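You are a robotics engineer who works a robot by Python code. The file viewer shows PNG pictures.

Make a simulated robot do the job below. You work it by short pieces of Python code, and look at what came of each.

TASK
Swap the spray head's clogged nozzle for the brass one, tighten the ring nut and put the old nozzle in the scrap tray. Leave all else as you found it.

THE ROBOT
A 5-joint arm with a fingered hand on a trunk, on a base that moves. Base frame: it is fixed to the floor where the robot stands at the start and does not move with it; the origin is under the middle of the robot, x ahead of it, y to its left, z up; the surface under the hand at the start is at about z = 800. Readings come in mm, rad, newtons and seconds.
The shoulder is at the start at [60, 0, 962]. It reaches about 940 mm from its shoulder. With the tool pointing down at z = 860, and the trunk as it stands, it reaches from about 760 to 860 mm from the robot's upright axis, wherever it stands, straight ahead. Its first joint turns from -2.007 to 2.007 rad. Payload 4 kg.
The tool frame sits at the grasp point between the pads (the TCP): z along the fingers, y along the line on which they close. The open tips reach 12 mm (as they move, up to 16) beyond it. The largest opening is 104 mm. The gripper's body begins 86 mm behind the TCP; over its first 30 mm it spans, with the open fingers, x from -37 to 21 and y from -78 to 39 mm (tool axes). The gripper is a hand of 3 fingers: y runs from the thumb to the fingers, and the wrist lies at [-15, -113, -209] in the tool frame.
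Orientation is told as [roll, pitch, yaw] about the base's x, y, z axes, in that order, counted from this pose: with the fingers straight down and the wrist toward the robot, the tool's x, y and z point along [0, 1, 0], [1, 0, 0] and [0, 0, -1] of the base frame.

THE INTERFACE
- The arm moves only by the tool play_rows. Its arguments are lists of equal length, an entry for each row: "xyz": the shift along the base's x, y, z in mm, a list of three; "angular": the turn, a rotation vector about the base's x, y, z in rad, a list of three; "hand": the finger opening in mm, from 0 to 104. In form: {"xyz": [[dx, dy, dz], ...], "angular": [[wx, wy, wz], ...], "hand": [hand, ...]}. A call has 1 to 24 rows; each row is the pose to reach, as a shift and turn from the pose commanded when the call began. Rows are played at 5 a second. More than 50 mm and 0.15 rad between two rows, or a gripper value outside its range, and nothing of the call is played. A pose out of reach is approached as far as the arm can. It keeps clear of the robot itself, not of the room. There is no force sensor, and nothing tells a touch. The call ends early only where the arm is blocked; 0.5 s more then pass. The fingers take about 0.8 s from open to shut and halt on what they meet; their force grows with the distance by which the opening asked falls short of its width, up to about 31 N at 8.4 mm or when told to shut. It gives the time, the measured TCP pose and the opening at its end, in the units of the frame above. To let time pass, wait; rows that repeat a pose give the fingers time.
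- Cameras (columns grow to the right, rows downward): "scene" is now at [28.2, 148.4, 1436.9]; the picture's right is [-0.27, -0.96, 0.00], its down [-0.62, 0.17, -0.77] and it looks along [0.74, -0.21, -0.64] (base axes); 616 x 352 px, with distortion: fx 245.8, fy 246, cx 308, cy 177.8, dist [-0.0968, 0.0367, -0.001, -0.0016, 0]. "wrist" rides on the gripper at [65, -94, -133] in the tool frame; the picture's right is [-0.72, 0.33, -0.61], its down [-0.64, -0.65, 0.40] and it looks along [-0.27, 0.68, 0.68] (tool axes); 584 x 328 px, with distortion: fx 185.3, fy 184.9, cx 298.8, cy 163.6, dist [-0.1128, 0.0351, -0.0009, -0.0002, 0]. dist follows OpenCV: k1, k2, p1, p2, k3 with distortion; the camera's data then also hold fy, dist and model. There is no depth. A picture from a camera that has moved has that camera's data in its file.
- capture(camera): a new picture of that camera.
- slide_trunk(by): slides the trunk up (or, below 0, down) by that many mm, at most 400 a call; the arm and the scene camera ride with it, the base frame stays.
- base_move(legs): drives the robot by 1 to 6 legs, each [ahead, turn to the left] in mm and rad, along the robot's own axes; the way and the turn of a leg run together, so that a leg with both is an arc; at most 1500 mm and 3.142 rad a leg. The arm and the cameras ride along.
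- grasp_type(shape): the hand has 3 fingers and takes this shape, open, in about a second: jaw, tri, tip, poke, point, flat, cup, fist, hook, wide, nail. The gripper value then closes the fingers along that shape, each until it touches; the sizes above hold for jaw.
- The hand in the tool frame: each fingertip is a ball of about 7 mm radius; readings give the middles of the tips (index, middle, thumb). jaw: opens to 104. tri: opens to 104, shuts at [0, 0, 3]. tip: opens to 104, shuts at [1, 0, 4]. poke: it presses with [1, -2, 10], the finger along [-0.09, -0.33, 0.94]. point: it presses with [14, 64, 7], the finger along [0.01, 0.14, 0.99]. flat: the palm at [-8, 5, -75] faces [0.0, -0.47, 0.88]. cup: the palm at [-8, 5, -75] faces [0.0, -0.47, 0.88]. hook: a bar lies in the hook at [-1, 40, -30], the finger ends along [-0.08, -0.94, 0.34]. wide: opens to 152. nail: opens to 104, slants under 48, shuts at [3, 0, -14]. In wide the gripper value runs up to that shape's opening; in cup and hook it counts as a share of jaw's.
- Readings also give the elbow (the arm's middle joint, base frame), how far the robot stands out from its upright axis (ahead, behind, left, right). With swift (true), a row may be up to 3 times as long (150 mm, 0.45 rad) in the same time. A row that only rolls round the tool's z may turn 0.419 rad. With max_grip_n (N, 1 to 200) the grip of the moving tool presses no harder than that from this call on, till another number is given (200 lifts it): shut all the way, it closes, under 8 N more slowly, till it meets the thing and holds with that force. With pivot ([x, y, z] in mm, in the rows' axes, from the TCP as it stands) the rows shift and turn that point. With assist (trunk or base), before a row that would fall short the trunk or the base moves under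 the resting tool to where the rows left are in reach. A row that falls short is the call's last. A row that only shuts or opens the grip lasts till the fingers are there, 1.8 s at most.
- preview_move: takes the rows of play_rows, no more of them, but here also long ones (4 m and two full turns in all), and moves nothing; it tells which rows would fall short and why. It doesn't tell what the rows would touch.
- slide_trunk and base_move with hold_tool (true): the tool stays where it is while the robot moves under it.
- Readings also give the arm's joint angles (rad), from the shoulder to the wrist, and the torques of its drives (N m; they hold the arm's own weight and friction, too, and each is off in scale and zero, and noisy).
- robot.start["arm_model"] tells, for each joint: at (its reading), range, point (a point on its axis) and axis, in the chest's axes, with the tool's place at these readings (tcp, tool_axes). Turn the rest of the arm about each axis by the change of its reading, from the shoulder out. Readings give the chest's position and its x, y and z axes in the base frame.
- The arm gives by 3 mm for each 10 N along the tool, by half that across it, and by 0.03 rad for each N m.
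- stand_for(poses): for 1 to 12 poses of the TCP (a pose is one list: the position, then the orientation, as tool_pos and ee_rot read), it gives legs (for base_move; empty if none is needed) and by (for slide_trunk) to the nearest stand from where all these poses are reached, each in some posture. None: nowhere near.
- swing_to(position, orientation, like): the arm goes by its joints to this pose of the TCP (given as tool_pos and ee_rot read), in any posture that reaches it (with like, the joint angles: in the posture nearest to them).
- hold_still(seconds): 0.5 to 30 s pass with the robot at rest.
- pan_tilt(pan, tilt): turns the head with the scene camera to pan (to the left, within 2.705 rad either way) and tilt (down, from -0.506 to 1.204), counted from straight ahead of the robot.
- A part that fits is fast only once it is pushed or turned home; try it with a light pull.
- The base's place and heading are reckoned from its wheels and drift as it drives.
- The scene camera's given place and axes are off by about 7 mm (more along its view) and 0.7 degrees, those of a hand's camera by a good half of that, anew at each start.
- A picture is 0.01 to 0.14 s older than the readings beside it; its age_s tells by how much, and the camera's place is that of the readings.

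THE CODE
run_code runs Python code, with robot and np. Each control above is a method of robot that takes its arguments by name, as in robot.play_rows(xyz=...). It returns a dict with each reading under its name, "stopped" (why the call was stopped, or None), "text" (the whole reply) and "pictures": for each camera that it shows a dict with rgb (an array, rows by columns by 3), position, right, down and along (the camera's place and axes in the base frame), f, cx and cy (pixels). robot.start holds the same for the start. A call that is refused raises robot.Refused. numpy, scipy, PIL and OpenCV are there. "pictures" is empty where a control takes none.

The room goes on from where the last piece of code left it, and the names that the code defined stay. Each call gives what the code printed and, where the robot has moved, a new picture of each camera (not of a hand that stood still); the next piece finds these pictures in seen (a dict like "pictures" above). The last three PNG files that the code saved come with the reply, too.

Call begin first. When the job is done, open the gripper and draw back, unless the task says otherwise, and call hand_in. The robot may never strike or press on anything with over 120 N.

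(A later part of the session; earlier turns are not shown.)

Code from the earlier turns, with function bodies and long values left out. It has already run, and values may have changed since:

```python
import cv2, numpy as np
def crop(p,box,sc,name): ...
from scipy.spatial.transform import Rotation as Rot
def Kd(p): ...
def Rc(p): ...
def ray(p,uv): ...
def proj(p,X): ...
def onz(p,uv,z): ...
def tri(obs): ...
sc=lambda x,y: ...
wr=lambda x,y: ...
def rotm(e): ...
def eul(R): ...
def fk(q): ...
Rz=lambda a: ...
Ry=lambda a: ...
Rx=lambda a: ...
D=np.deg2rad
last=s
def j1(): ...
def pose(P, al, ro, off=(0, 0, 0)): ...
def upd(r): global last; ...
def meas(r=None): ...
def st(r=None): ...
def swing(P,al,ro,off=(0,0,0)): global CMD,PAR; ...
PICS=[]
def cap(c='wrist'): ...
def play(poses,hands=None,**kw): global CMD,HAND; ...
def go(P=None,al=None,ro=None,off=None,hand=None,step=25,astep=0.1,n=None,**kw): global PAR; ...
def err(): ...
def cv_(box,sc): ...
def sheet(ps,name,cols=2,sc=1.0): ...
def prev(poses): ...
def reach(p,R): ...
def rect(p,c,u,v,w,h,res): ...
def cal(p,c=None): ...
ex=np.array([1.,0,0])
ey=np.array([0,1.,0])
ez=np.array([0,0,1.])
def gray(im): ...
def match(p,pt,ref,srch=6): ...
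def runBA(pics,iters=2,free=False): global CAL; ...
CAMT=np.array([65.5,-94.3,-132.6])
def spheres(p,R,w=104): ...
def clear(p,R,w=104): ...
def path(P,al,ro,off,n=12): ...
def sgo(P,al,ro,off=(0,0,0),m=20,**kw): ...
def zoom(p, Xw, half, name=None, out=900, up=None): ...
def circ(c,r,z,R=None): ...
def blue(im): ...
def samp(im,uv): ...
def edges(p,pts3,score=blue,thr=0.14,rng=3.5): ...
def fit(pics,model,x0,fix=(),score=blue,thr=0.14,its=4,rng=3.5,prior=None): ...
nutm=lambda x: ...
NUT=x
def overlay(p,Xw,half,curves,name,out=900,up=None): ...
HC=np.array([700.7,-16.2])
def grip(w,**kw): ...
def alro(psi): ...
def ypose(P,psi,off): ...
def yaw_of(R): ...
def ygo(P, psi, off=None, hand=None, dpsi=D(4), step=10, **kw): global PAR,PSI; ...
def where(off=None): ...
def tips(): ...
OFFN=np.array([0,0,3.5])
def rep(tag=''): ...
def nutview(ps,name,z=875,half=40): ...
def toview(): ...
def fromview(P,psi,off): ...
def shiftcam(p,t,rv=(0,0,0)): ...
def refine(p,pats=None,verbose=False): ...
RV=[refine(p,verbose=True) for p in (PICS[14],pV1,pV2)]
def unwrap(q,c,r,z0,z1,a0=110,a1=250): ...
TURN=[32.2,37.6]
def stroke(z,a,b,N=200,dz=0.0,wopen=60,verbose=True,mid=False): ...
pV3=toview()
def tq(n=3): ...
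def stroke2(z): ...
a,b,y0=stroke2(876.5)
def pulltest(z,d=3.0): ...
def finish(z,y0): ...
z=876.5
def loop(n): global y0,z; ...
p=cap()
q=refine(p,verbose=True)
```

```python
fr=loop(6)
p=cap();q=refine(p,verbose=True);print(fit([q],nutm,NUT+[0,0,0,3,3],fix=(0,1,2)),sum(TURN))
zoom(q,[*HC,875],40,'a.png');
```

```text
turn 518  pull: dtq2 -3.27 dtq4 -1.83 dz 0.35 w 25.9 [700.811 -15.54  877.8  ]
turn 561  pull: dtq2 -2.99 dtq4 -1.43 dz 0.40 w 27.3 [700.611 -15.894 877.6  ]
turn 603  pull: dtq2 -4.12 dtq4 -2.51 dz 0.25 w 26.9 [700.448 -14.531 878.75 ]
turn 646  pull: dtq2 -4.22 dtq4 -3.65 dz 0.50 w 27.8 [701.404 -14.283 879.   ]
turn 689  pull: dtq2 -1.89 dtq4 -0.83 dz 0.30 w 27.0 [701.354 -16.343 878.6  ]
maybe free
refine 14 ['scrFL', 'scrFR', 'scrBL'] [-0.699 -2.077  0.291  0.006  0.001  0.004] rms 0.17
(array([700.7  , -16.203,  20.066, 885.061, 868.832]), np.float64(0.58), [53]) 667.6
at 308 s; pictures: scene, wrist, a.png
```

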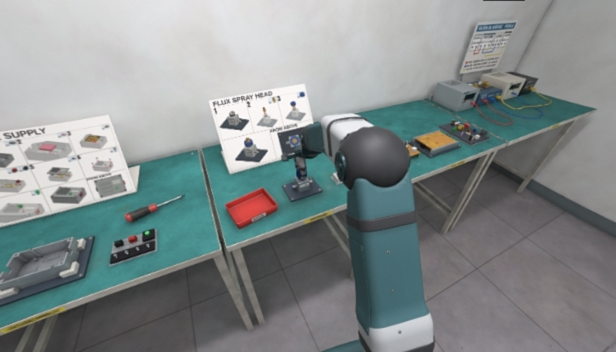

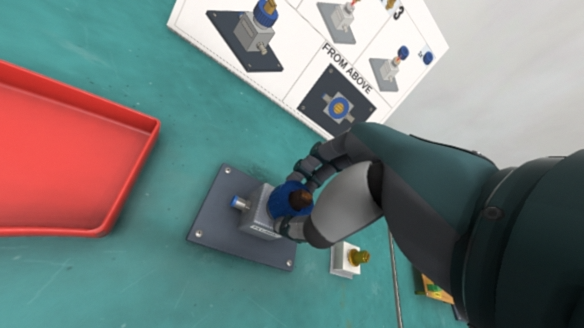

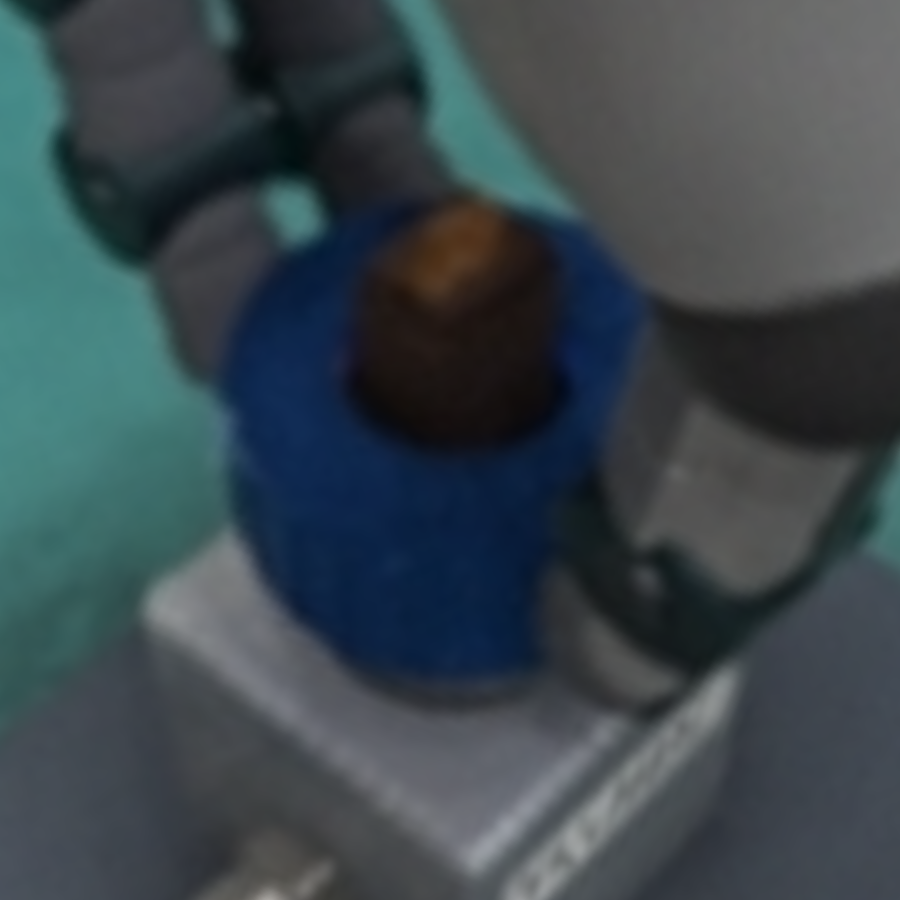

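```python
finish(z,y0)
def loop(n):
    global z,y0
    for k in range(n):
        z=875.3+sum(TURN)/360*1.5
        ygo([*HC,z],D(-20),dpsi=D(6),hand=60)
        grip(0);y0=yaw_of(meas()[1])
        ygo([*HC,z],0,dpsi=D(3))
        print('turn',round(sum(TURN)+21),end='')
        a,b,dz=pulltest(z)
        if dz>1.4: print('maybe free');return True
        finish(z,y0)
    return False
fr=loop(6)
p=cap();q=refine(p,verbose=True);print(fit([q],nutm,NUT+[0,0,0,3,3],fix=(0,1,2)),sum(TURN))
zoom(q,[*HC,875],40,'a.png');
```

```text
turn 731  pull: dtq2 -1.94 dtq4 -1.23 dz 0.35 w 25.9 [701.297 -16.446 878.85 ]
turn 774  pull: dtq2 -3.45 dtq4 -1.37 dz 0.50 w 26.7 [700.608 -14.59  879.55 ]
turn 817  pull: dtq2 -2.82 dtq4 -2.08 dz 2.25 w 26.9 [700.947 -16.132 881.35 ]
maybe free
refine 14 ['scrFL', 'scrFR', 'scrBL'] [-1.104 -1.747  0.113  0.004 -0.     0.005] rms 0.16
(array([700.7  , -16.203,  20.066, 886.037, 869.587]), np.float64(0.51), [53]) 795.9000000000001
at 342 s; pictures: scene, wrist, a.png
```

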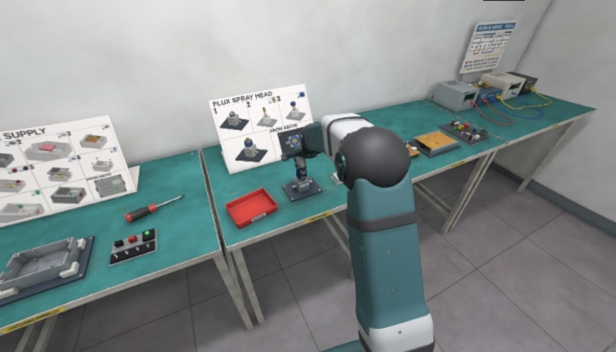

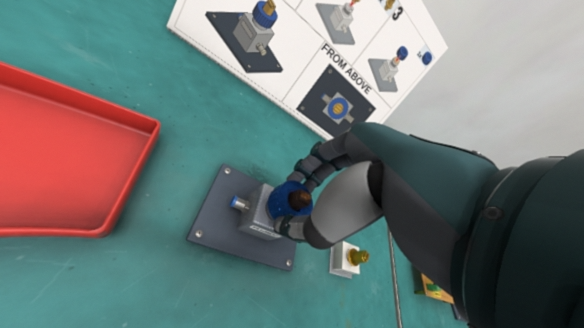

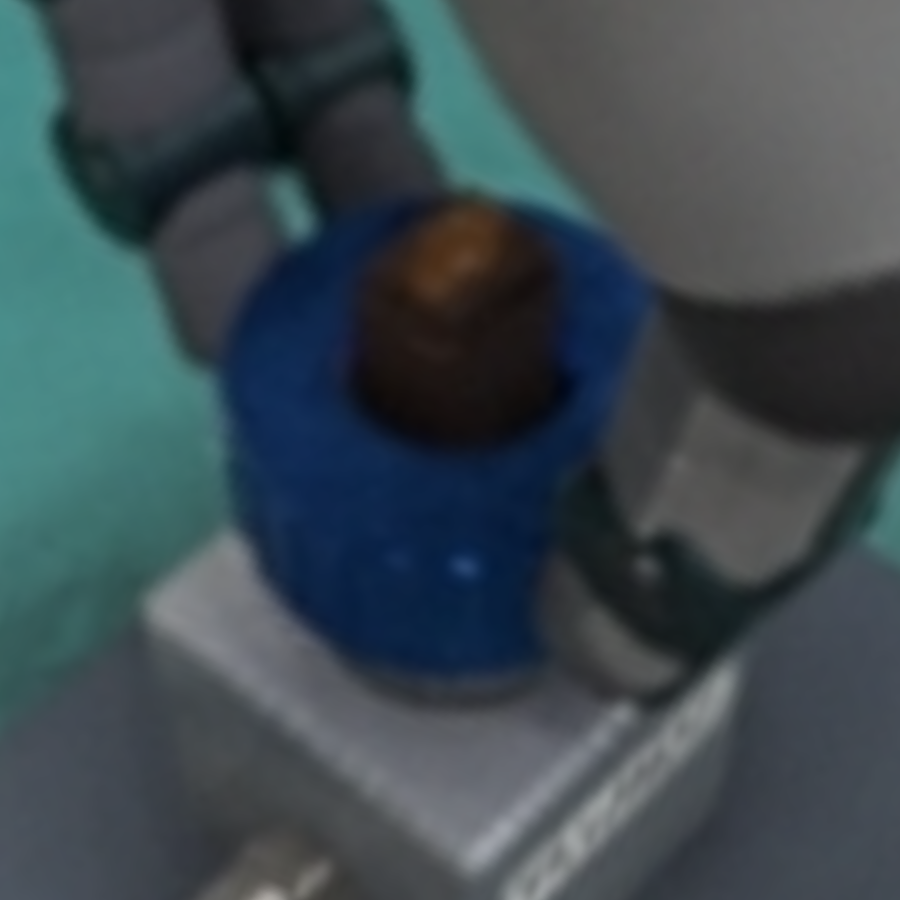

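```python
t0,z0=tq(3);ygo([*HC,z+6],0);t1,z1=tq(3);print(t0,t1,z0,z1)
p=cap();q=refine(p,verbose=True);print(fit([q],nutm,NUT+[0,0,0,4,4],fix=(0,1,2)),sum(TURN))
zoom(q,[*HC,875],40,'a.png');
```

```text
[ -5.19  -21.537   0.807  -9.53   -0.097  -1.16    0.257] [ -4.907 -23.717   0.763 -10.95   -0.097  -1.427   0.267] [700.562 -16.754 880.767] [699.594 -17.682 879.8  ]
refine 14 ['scrFL', 'scrFR', 'scrBL'] [-0.967 -1.607  0.246  0.003  0.001  0.005] rms 0.16
(array([700.7  , -16.203,  20.066, 886.337, 869.604]), np.float64(0.5), [55]) 795.9000000000001
at 346 s; pictures: scene, wrist, a.png
```

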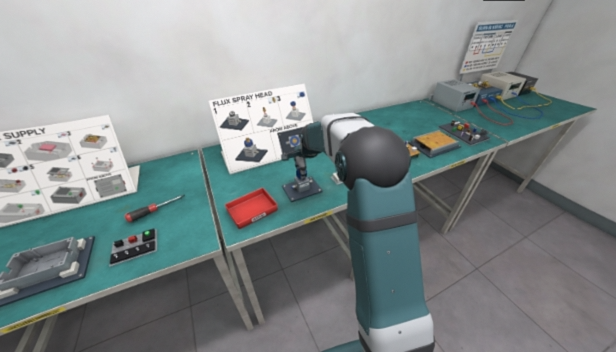

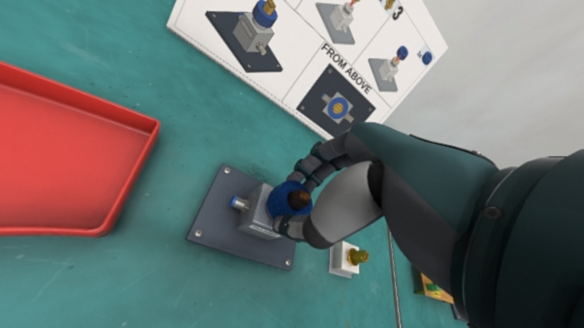

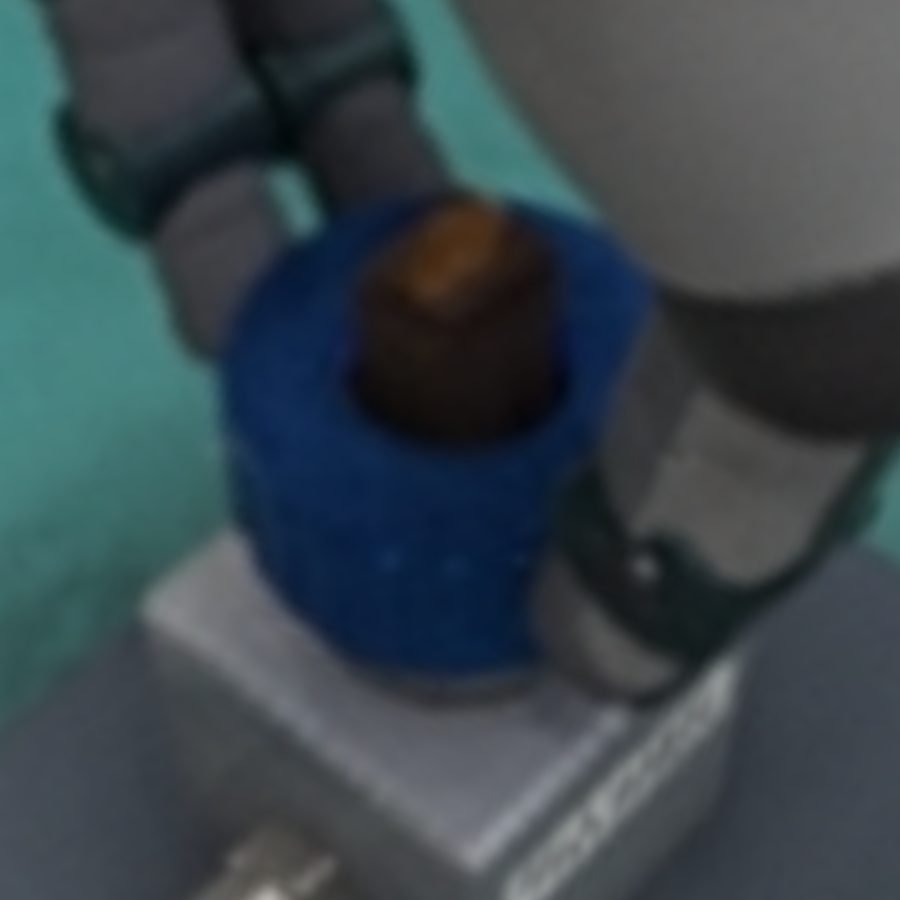

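```python
ygo([*HC,z+3],0);finish(z,y0)
def nutz(guess):
    p=cap();q=refine(p);x,e,n=fit([q],nutm,NUT+[0,0,0,guess,guess],fix=(0,1,2),its=6);return x[3],x[4],e,q
def loop(n):
    global z,y0,q
    for k in range(n):
        h=sum(TURN)/360*1.85;z=875.3+h
        ygo([*HC,z],D(-20),dpsi=D(6),hand=60)
        grip(0);y0=yaw_of(meas()[1])
        ygo([*HC,z],0,dpsi=D(3))
        print('turn',round(sum(TURN)+21),end='')
        a,b,dz=pulltest(z,4)
        zt,zb,e,q=nutz(h+1);print('      nut',round(zt-882.3-h,1),round(zb-865.4-h,1),e)
        if (zt-882.3-h+zb-865.4-h)/2>1.8 or dz>2.8: print('maybe free');return True
        finish(z,y0)
    return False
fr=loop(6)
zoom(q,[*HC,875],40,'a.png');
```

```text
turn 860  pull: dtq2 -6.62 dtq4 -4.09 dz 1.70 w 26.5 [701.101 -14.933 881.4  ]
      nut -0.1 -0.1 0.49
turn 902  pull: dtq2 -5.52 dtq4 -4.32 dz 2.00 w 27.6 [699.794 -15.882 881.8  ]
      nut -0.5 -0.2 0.53
turn 945  pull: dtq2 -4.14 dtq4 -2.18 dz -1.20 w 27.8 [700.303 -16.5   880.3  ]
      nut -0.1 0.1 0.52
turn 988  pull: dtq2 -4.51 dtq4 -2.90 dz 0.65 w 27.3 [700.504 -15.086 880.85 ]
      nut -0.9 -0.1 0.51
turn 1030  pull: dtq2 -3.80 dtq4 -2.36 dz 1.20 w 28.2 [700.297 -15.193 881.5  ]
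      nut -1.0 -0.2 0.49
turn 1073  pull: dtq2 -5.30 dtq4 -3.43 dz 0.25 w 27.3 [700.447 -15.3   882.35 ]
      nut -0.9 -0.1 0.51
at 422 s; pictures: scene, wrist, a.png
```

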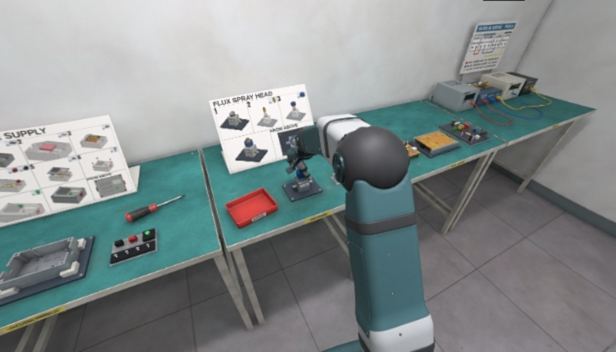

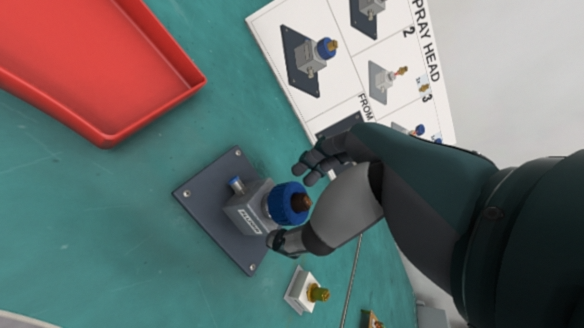

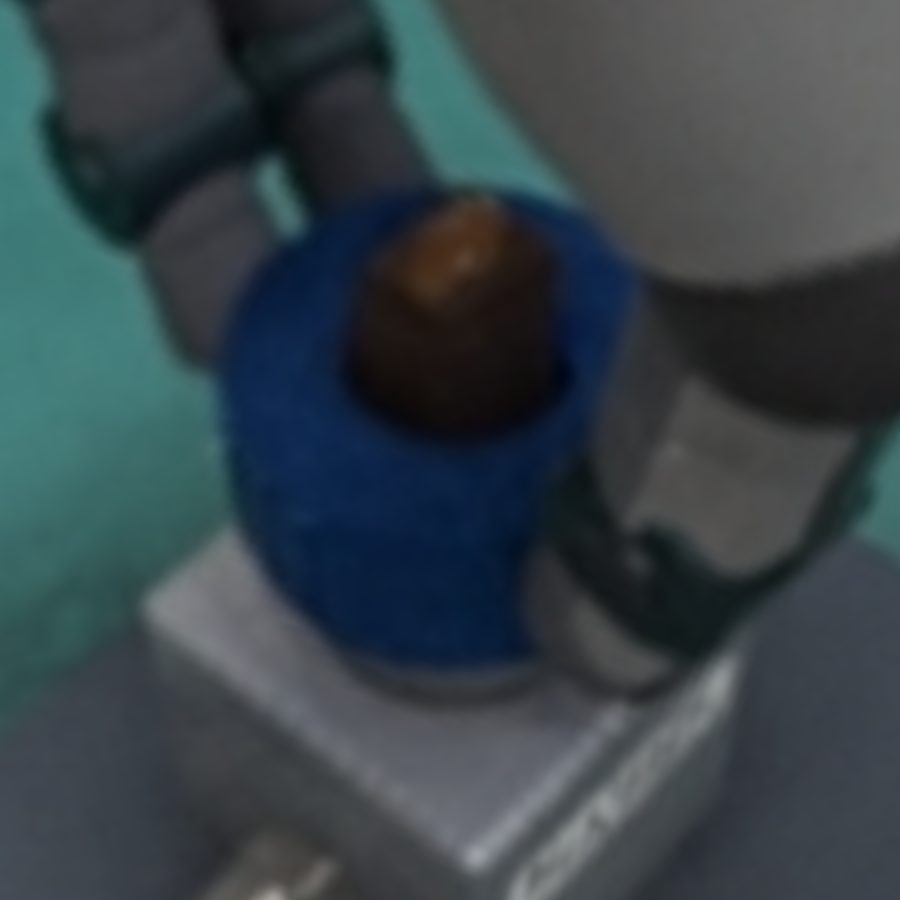

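```python
fr=loop(6)
zoom(q,[*HC,875],40,'a.png');
```

```text
turn 1116  pull: dtq2 -2.41 dtq4 -0.62 dz 1.25 w 27.0 [701.09  -17.096 883.7  ]
      nut 2.2 2.8 1.07
maybe free
at 430 s; pictures: scene, wrist, a.png
```

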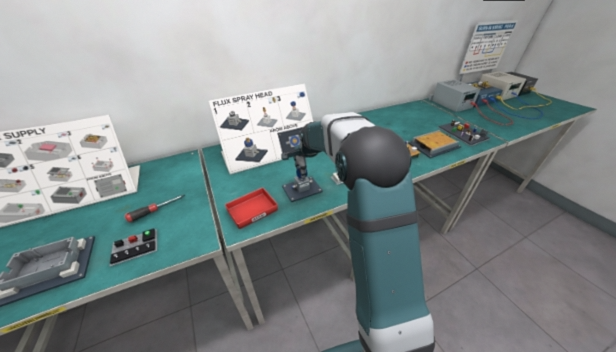

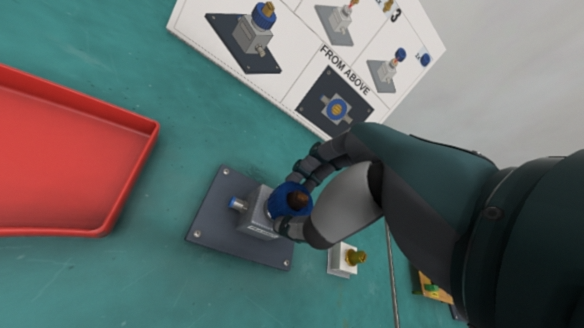

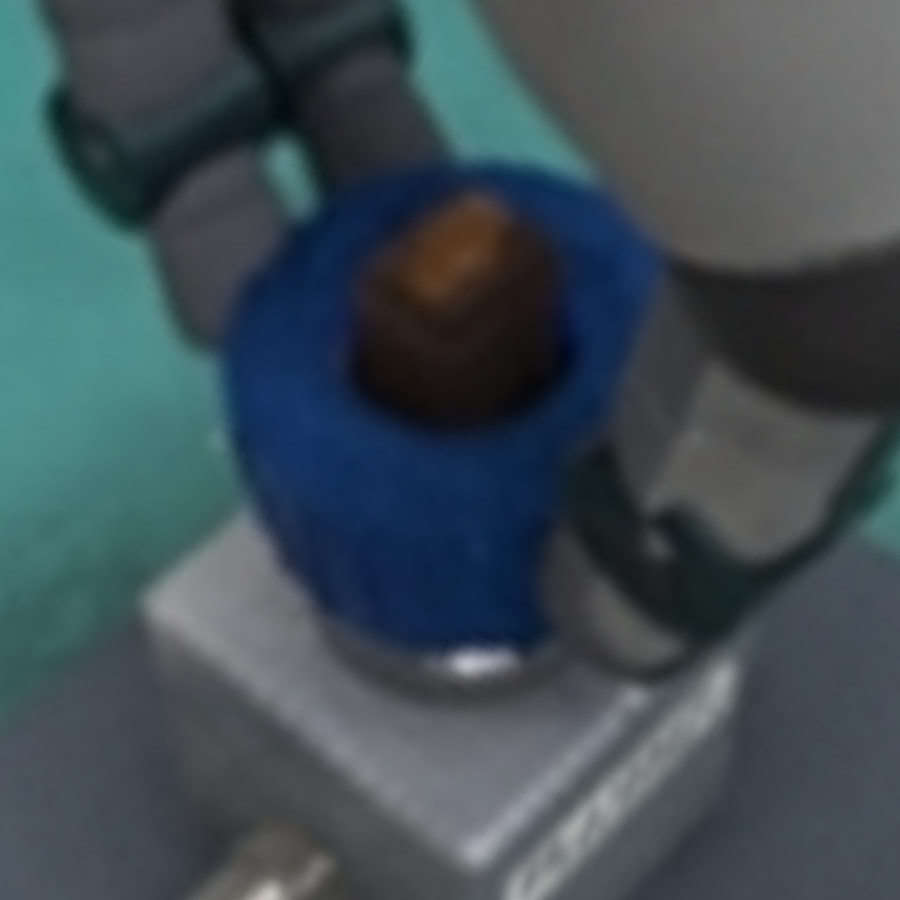

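```python
def nutt(x):
    R=Rot.from_rotvec([x[3],x[4],0]).as_matrix()
    return np.r_[circ(x[:3],20.07,8.9,R),circ(x[:3],20.07,-8.9,R)]
print(fit([q],nutt,[*HC,882,0,0],fix=(0,),its=8))
ygo([*HC,z+1],0);grip(60);robot.hold_still(seconds=0.5)
p1=refine(cap());ygo([*HC,z],D(20));p2=refine(cap());ygo([*HC,z],D(-25));p3=refine(cap())
x,e,n=fit([p1,p2,p3],nutt,[*HC,880,0,0],its=8);print(x,e,n,np.degrees(x[3:]))
sheet([overlay(p,[*HC,878],36,[nutt(x)[::3]],None,500) for p in (p1,p2,p3)],'a.png',3)
```

```text
(array([700.7  , -17.791, 879.33 ,  -0.238,  -0.292]), np.float64(0.3), [63])
[701.249 -17.252 877.449  -0.018  -0.024] 0.29 [81, 77, 85] [-1.037 -1.389]
at 437 s; pictures: scene, wrist, a.png
```

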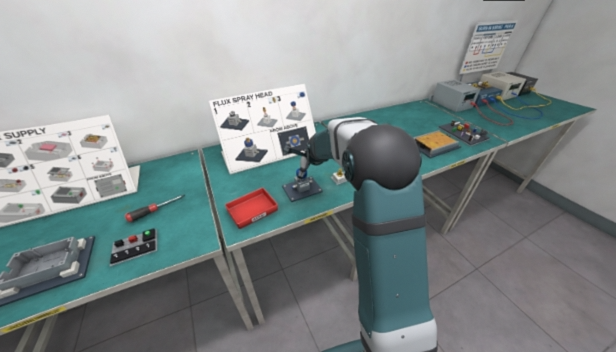

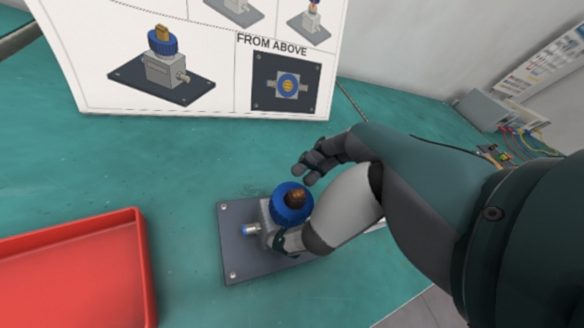

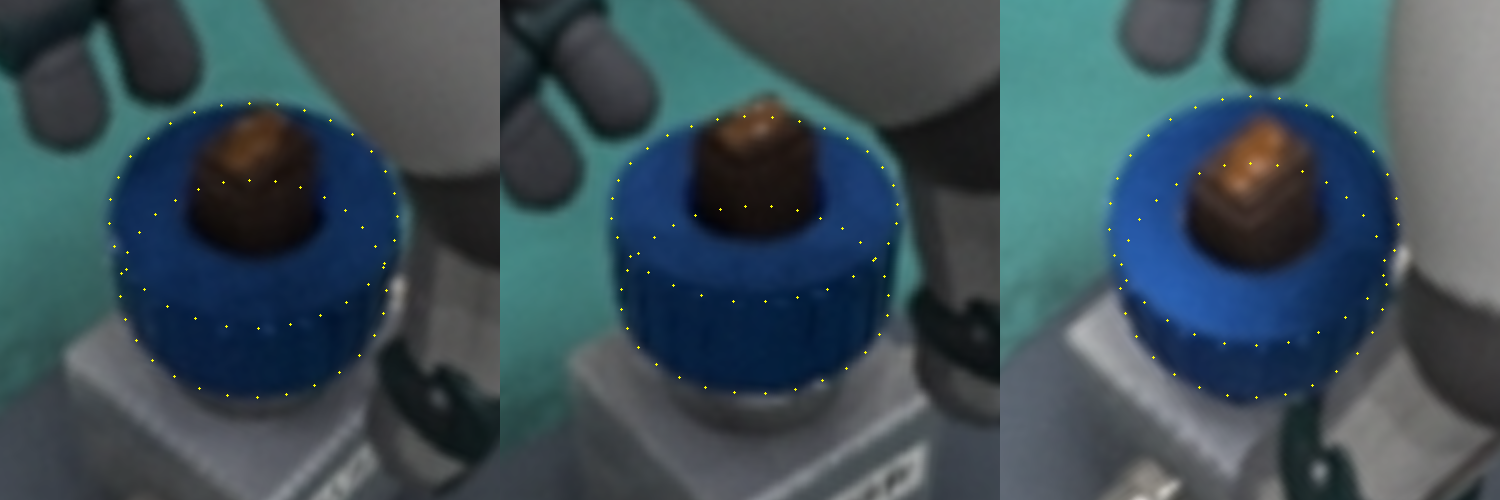

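```python
print(fit([p1,p2,p3],nutt,[*HC,880,0,0],fix=(0,1),its=8))
z=880.5
ygo([*HC,z],0);grip(0,max_grip_n=20);rep('shut')
pulltest(z,4);print(nutz(8)[:3])
pulltest(z+4,3);zt,zb,e,q=nutz(11);print(zt,zb,e)
zoom(q,[*HC,880],40,'a.png');
```

```text
(array([700.7  , -16.2  , 878.622,  -0.013,  -0.009]), np.float64(0.51), [82, 77, 87])
shut yaw -2.8 (cmd -2.8) at [701.497 -17.    881.9  ] w 31.4 tips [[8.9, 21.9, 3.9], [-8.8, 22.5, 4.0], [0.3, -24.8, 3.3]] tq [-0.15, -18.67, 0.74, -7.16, -0.1, -0.54, -0.1]
  pull: dtq2 -0.02 dtq4 -0.23 dz 3.40 w 32.3 [700.197 -17.2   885.3  ]
(np.float64(891.5630083466849), np.float64(874.5260684162579), np.float64(0.46))
  pull: dtq2 -0.03 dtq4 -0.03 dz 3.25 w 32.3 [702.297 -16.4   888.55 ]
894.4464743880862 877.3228781039933 0.47
at 445 s; pictures: scene, wrist, a.png
```

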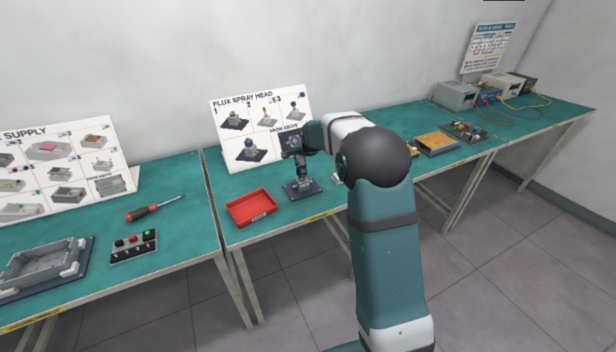

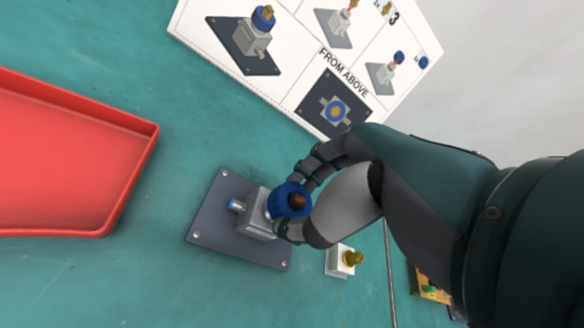

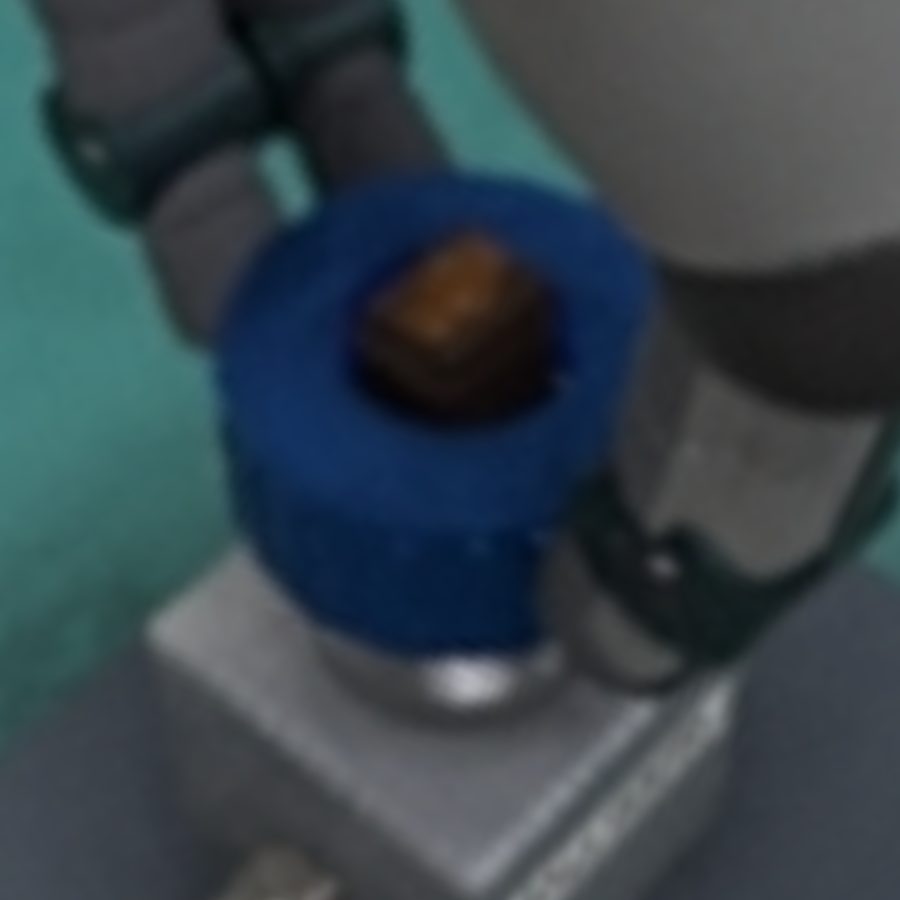

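```python
ygo([*HC,900],0,step=2);rep('900')
ygo([*HC,925],0,step=3);rep('925')
ygo([*HC,950],0,step=8);robot.hold_still(seconds=0.5)
p=cap();q=refine(p,verbose=True);qNutHeld=q
print(fit([q],nutt,[*HC,949,0,0],fix=(0,),its=8))
zoom(q,[*HC,905],75,'a.png');
```

```text
900 yaw -2.8 (cmd -2.8) at [701.297 -17.8   901.3  ] w 31.9 tips [[8.9, 21.9, 3.9], [-10.0, 22.2, 4.1], [0.3, -24.8, 3.3]] tq [-0.04, -18.29, 0.74, -7.92, -0.1, -0.52, -0.08]
925 yaw -2.8 (cmd -2.8) at [701.197 -17.6   925.4  ] w 31.5 tips [[8.9, 21.9, 3.9], [-10.0, 22.2, 4.1], [0.3, -24.8, 3.3]] tq [-0.31, -17.57, 0.79, -8.17, -0.1, -0.53, -0.06]
refine 17 ['scrFL', 'scrFR', 'scrBL'] [ 0.187 -2.112  0.101  0.003  0.002  0.002] rms 0.14
(array([700.7  , -18.92 , 947.511,   0.01 ,  -0.004]), np.float64(0.38), [69])
at 451 s; pictures: scene, wrist, a.png
```

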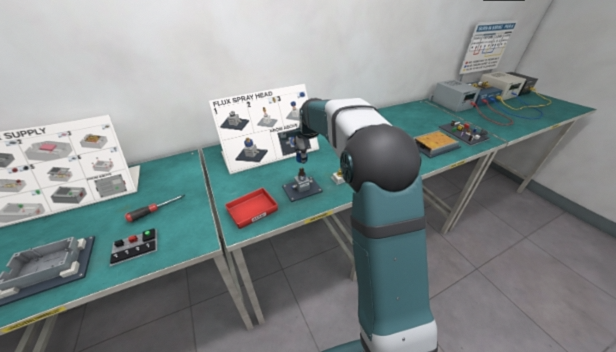

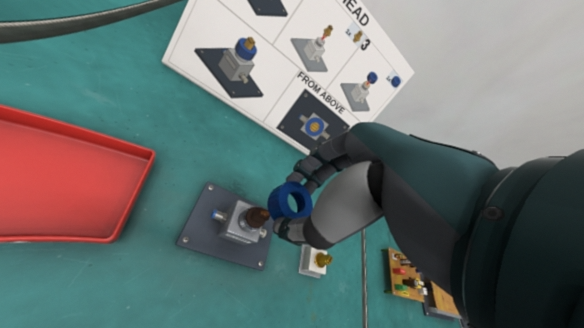

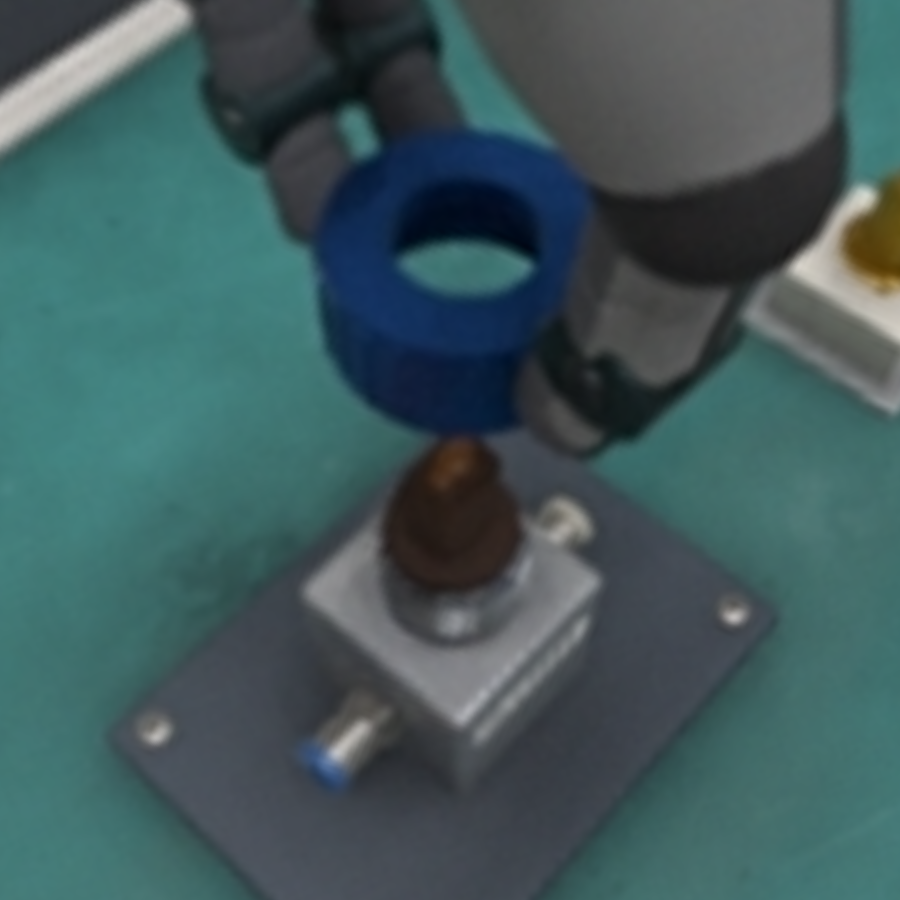

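```python
NS=np.array([790.,70.])
ygo([*NS,950],0,step=15)
ygo([*NS,825],0,step=12)
ygo([*NS,816],0,step=3)
t0,z0=tq(3);print(t0,z0)
for zz in (814,812.5,811,809.5,808,806.5):
    ygo([*NS,zz],0);t1,z1=tq(3);print(zz,(t1-t0)[[1,3,5]],z1)
    if (t1-t0)[1]+1.5*(t1-t0)[3]>2.5: break
p=cap();zoom(p,[*NS,812],50,'a.png');
```

```text
[  0.    -23.19    0.783  -7.803  -0.1    -0.59   -0.08 ] [789.473  69.507 816.967]
814 [-0.01   0.01  -0.007] [789.806  70.607 814.467]
812.5 [ 0.083  0.    -0.013] [789.706  70.541 812.3  ]
811 [0.723 0.46  0.107] [789.406  69.941 811.   ]
809.5 [2.877 1.387 0.38 ] [789.177  69.534 810.6  ]
at 466 s; pictures: scene, wrist, a.png
```

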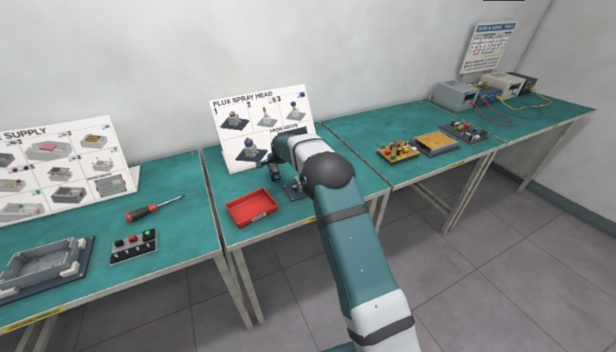

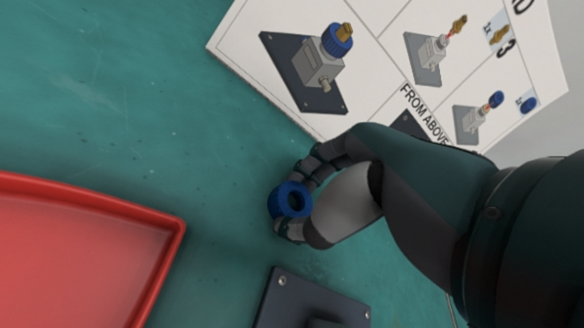

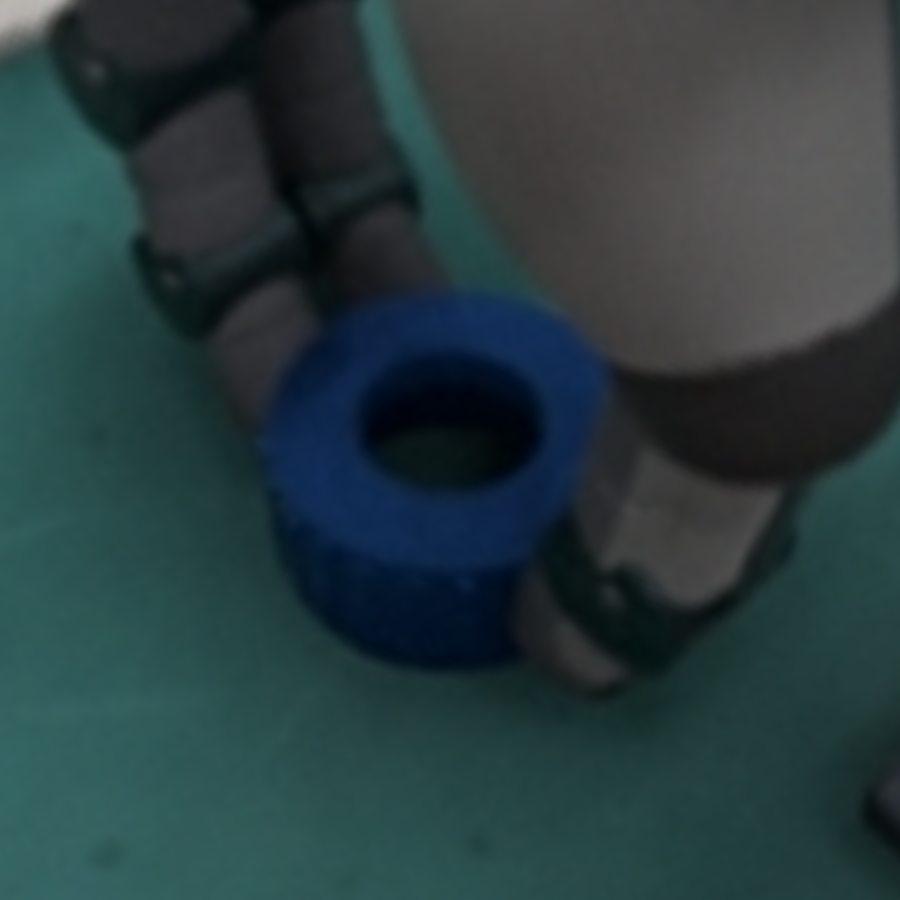

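```python
ygo([*NS,811],0);grip(58)
ygo([*NS,850],0,step=8);pN1=cap()
ygo([*NS,960],0,step=20);pN2=cap()
ygo([680,0,970],0,step=20)
pO1=toview()
sgo([610,-75,935],D(72),D(-105),CAMT,step=15,m=15);robot.hold_still(seconds=0.5);pO2=cap()
zoom(pO1,[*HC,878],32,'a.png');zoom(pO2,[*HC,878],32,'b.png');
```

```text
clear {'table': (165, 2), 'head': (66, 2), 'brass': (165, 2), 'placard': (211, 0), 'tray': (162, 2)}
clear {'table': (100, 11), 'head': (28, 7), 'brass': (153, 11), 'placard': (168, 0), 'tray': (94, 5)}
clear {'table': (101, 11), 'head': (19, 5), 'brass': (114, 4), 'placard': (155, 0), 'tray': (95, 5)}
at 482 s; pictures: scene, wrist, a.png, b.png
```

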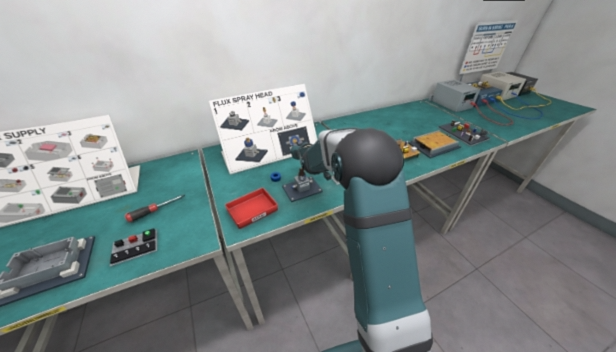

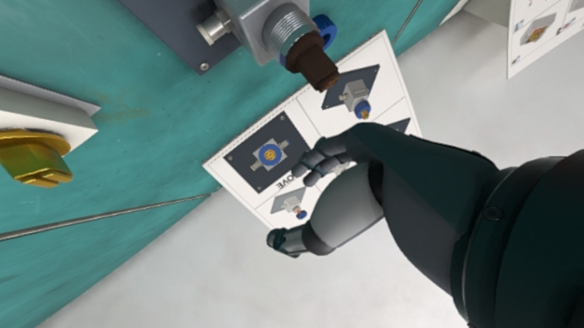

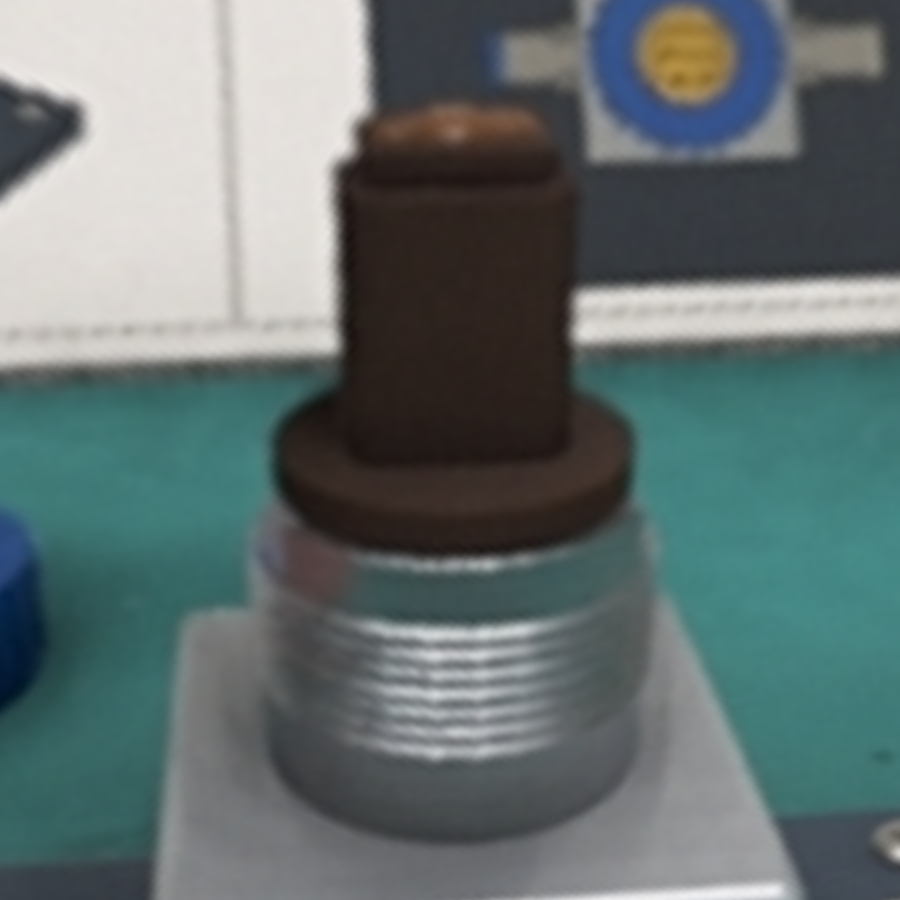

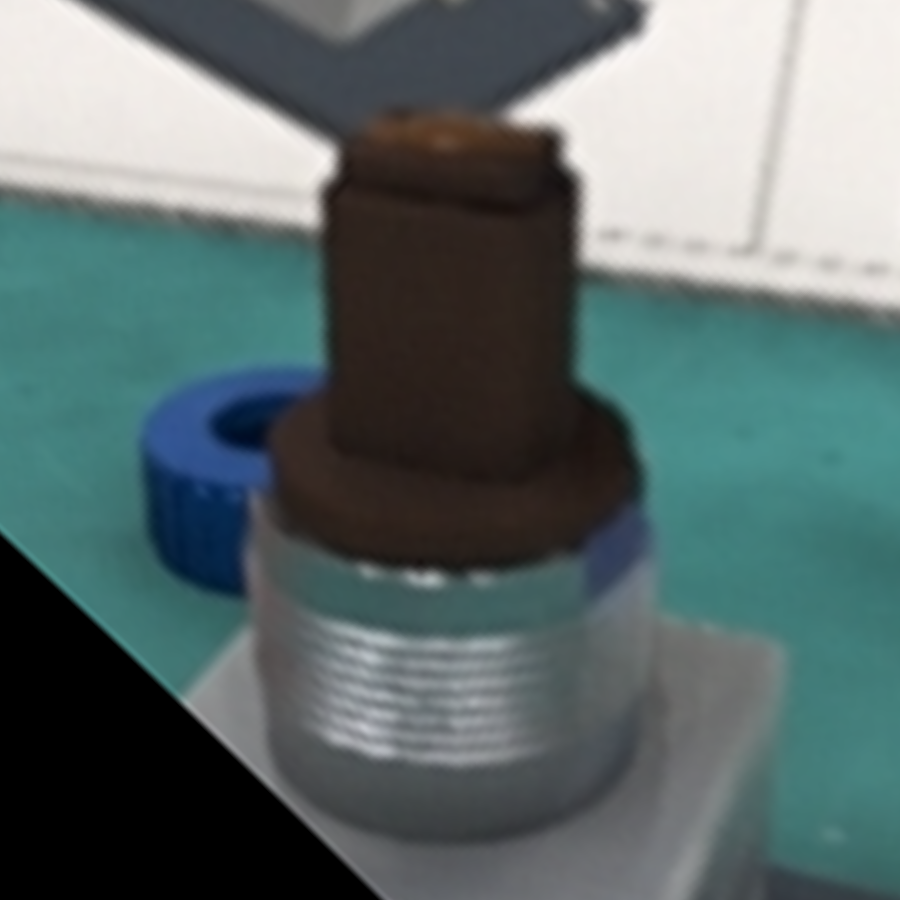

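```python
def yel(im):
    f=im.astype(float);a=(f[...,0]+f[...,1])/2;return (a-f[...,2])/(a+f[...,2]+20)
def rrect(L,W,r):
    pts=[]
    for k,(sx,sy) in enumerate([(1,1),(-1,1),(-1,-1),(1,-1)]):
        a=np.linspace(0,np.pi/2,7)+k*np.pi/2
        pts+=list(np.c_[sx*(L/2-r)+r*np.cos(a),sy*(W/2-r)+r*np.sin(a)])
    return np.array(pts)
def prism(c,yaw,L,W,r,zs,R=np.eye(3)):
    q=rrect(L,W,r);o=[]
    for z in zs: o.append(np.c_[q,np.full(len(q),z)])
    return np.concatenate(o)@(R@Rz(yaw)).T+c
RB=[refine(PICS[i],verbose=True) for i in (12,13,1,2,6,8,9,10)]
fl=lambda x:np.r_[circ(x[:2],x[2],x[3]),circ(x[:2],x[2],x[4])]
print(fit(RB,fl,[716,-175,12.7,828,824.5],score=yel,thr=0.2,its=6))
f12=lambda a:zoom
def zray(p,Xw,half,px,out=900):
    q=cal(p);o=q['position'];d=np.array(Xw,float)-o;d/=np.linalg.norm(d);u=np.cross(d,ez);u/=np.linalg.norm(u);v=np.cross(u,d)
    Y=np.array(Xw)+u*(px[0]*2*half/(out-1)-half)+v*(half-px[1]*2*half/(out-1));return proj(q,Y)[0]
B0=[717,-173,830]
for n,a,b in [('L near',(422,277),(414,280)),('R near',(494,289),(463,316)),('L far',(462,204),(511,214)),('R far',(529,214),(561,246))]:
    print(n,tri([(RB[0],zray(PICS[12],B0,40,a)),(RB[1],zray(PICS[13],B0,40,b))]))
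sheet([rect(q,np.array([716,-175,849.]),-ey,ex,40,40,0.1)[0] for q in RB[:4]]+[rect(q,np.array([716,-175,828.]),-ey,ex,40,40,0.1)[0] for q in RB[:4]],'a.png',4)
```

```text
refine 9 [] [-1.531 -0.715 -1.858  0.004  0.001 -0.002] rms 0.22
refine 7 [] [-1.099 -0.673 -0.356 -0.     0.006 -0.001] rms 0.5
refine 15 ['scrFL', 'scrFR', 'scrBL', 'scrBR'] [-0.177 -1.274  0.194  0.001 -0.001  0.005] rms 0.12
refine 9 ['scrFR', 'scrBR'] [ 0.325 -0.094 -0.333 -0.001 -0.001  0.001] rms 0.14
refine 16 ['scrFL', 'scrFR', 'scrBL', 'scrBR'] [ 0.331 -0.967  0.797  0.002  0.001  0.002] rms 0.16
refine 6 ['scrFL', 'scrFR', 'scrBL', 'scrBR'] [-0.847 -0.916  0.157  0.003  0.001  0.002] rms 0.17
refine 15 ['scrFL', 'scrFR', 'scrBL', 'scrBR'] [-0.64  -2.389  0.149  0.003 -0.001  0.004] rms 0.14
refine 20 ['scrFL', 'scrFR', 'scrBL'] [ 0.125 -2.113  0.306  0.005 -0.001  0.003] rms 0.13
(array([ 718.76 , -176.581,   12.247,  826.238,  823.277]), np.float64(0.65), [42, 37, 84, 92, 92, 82, 79, 77])
L near (array([ 714.316, -171.241,  847.303]), [array([0.9, 0.6]), array([-0.9, -0.6])])
R near (array([ 712.174, -176.756,  847.286]), [array([0.9, 0.6]), array([-0.9, -0.5])])
L far (array([ 724.171, -174.996,  848.448]), [array([1.2, 0.8]), array([-1.2, -0.8])])
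R far (array([ 722.158, -180.455,  848.395]), [array([1.2, 0.8]), array([-1.2, -0.7])])
at 482 s; pictures: a.png
```

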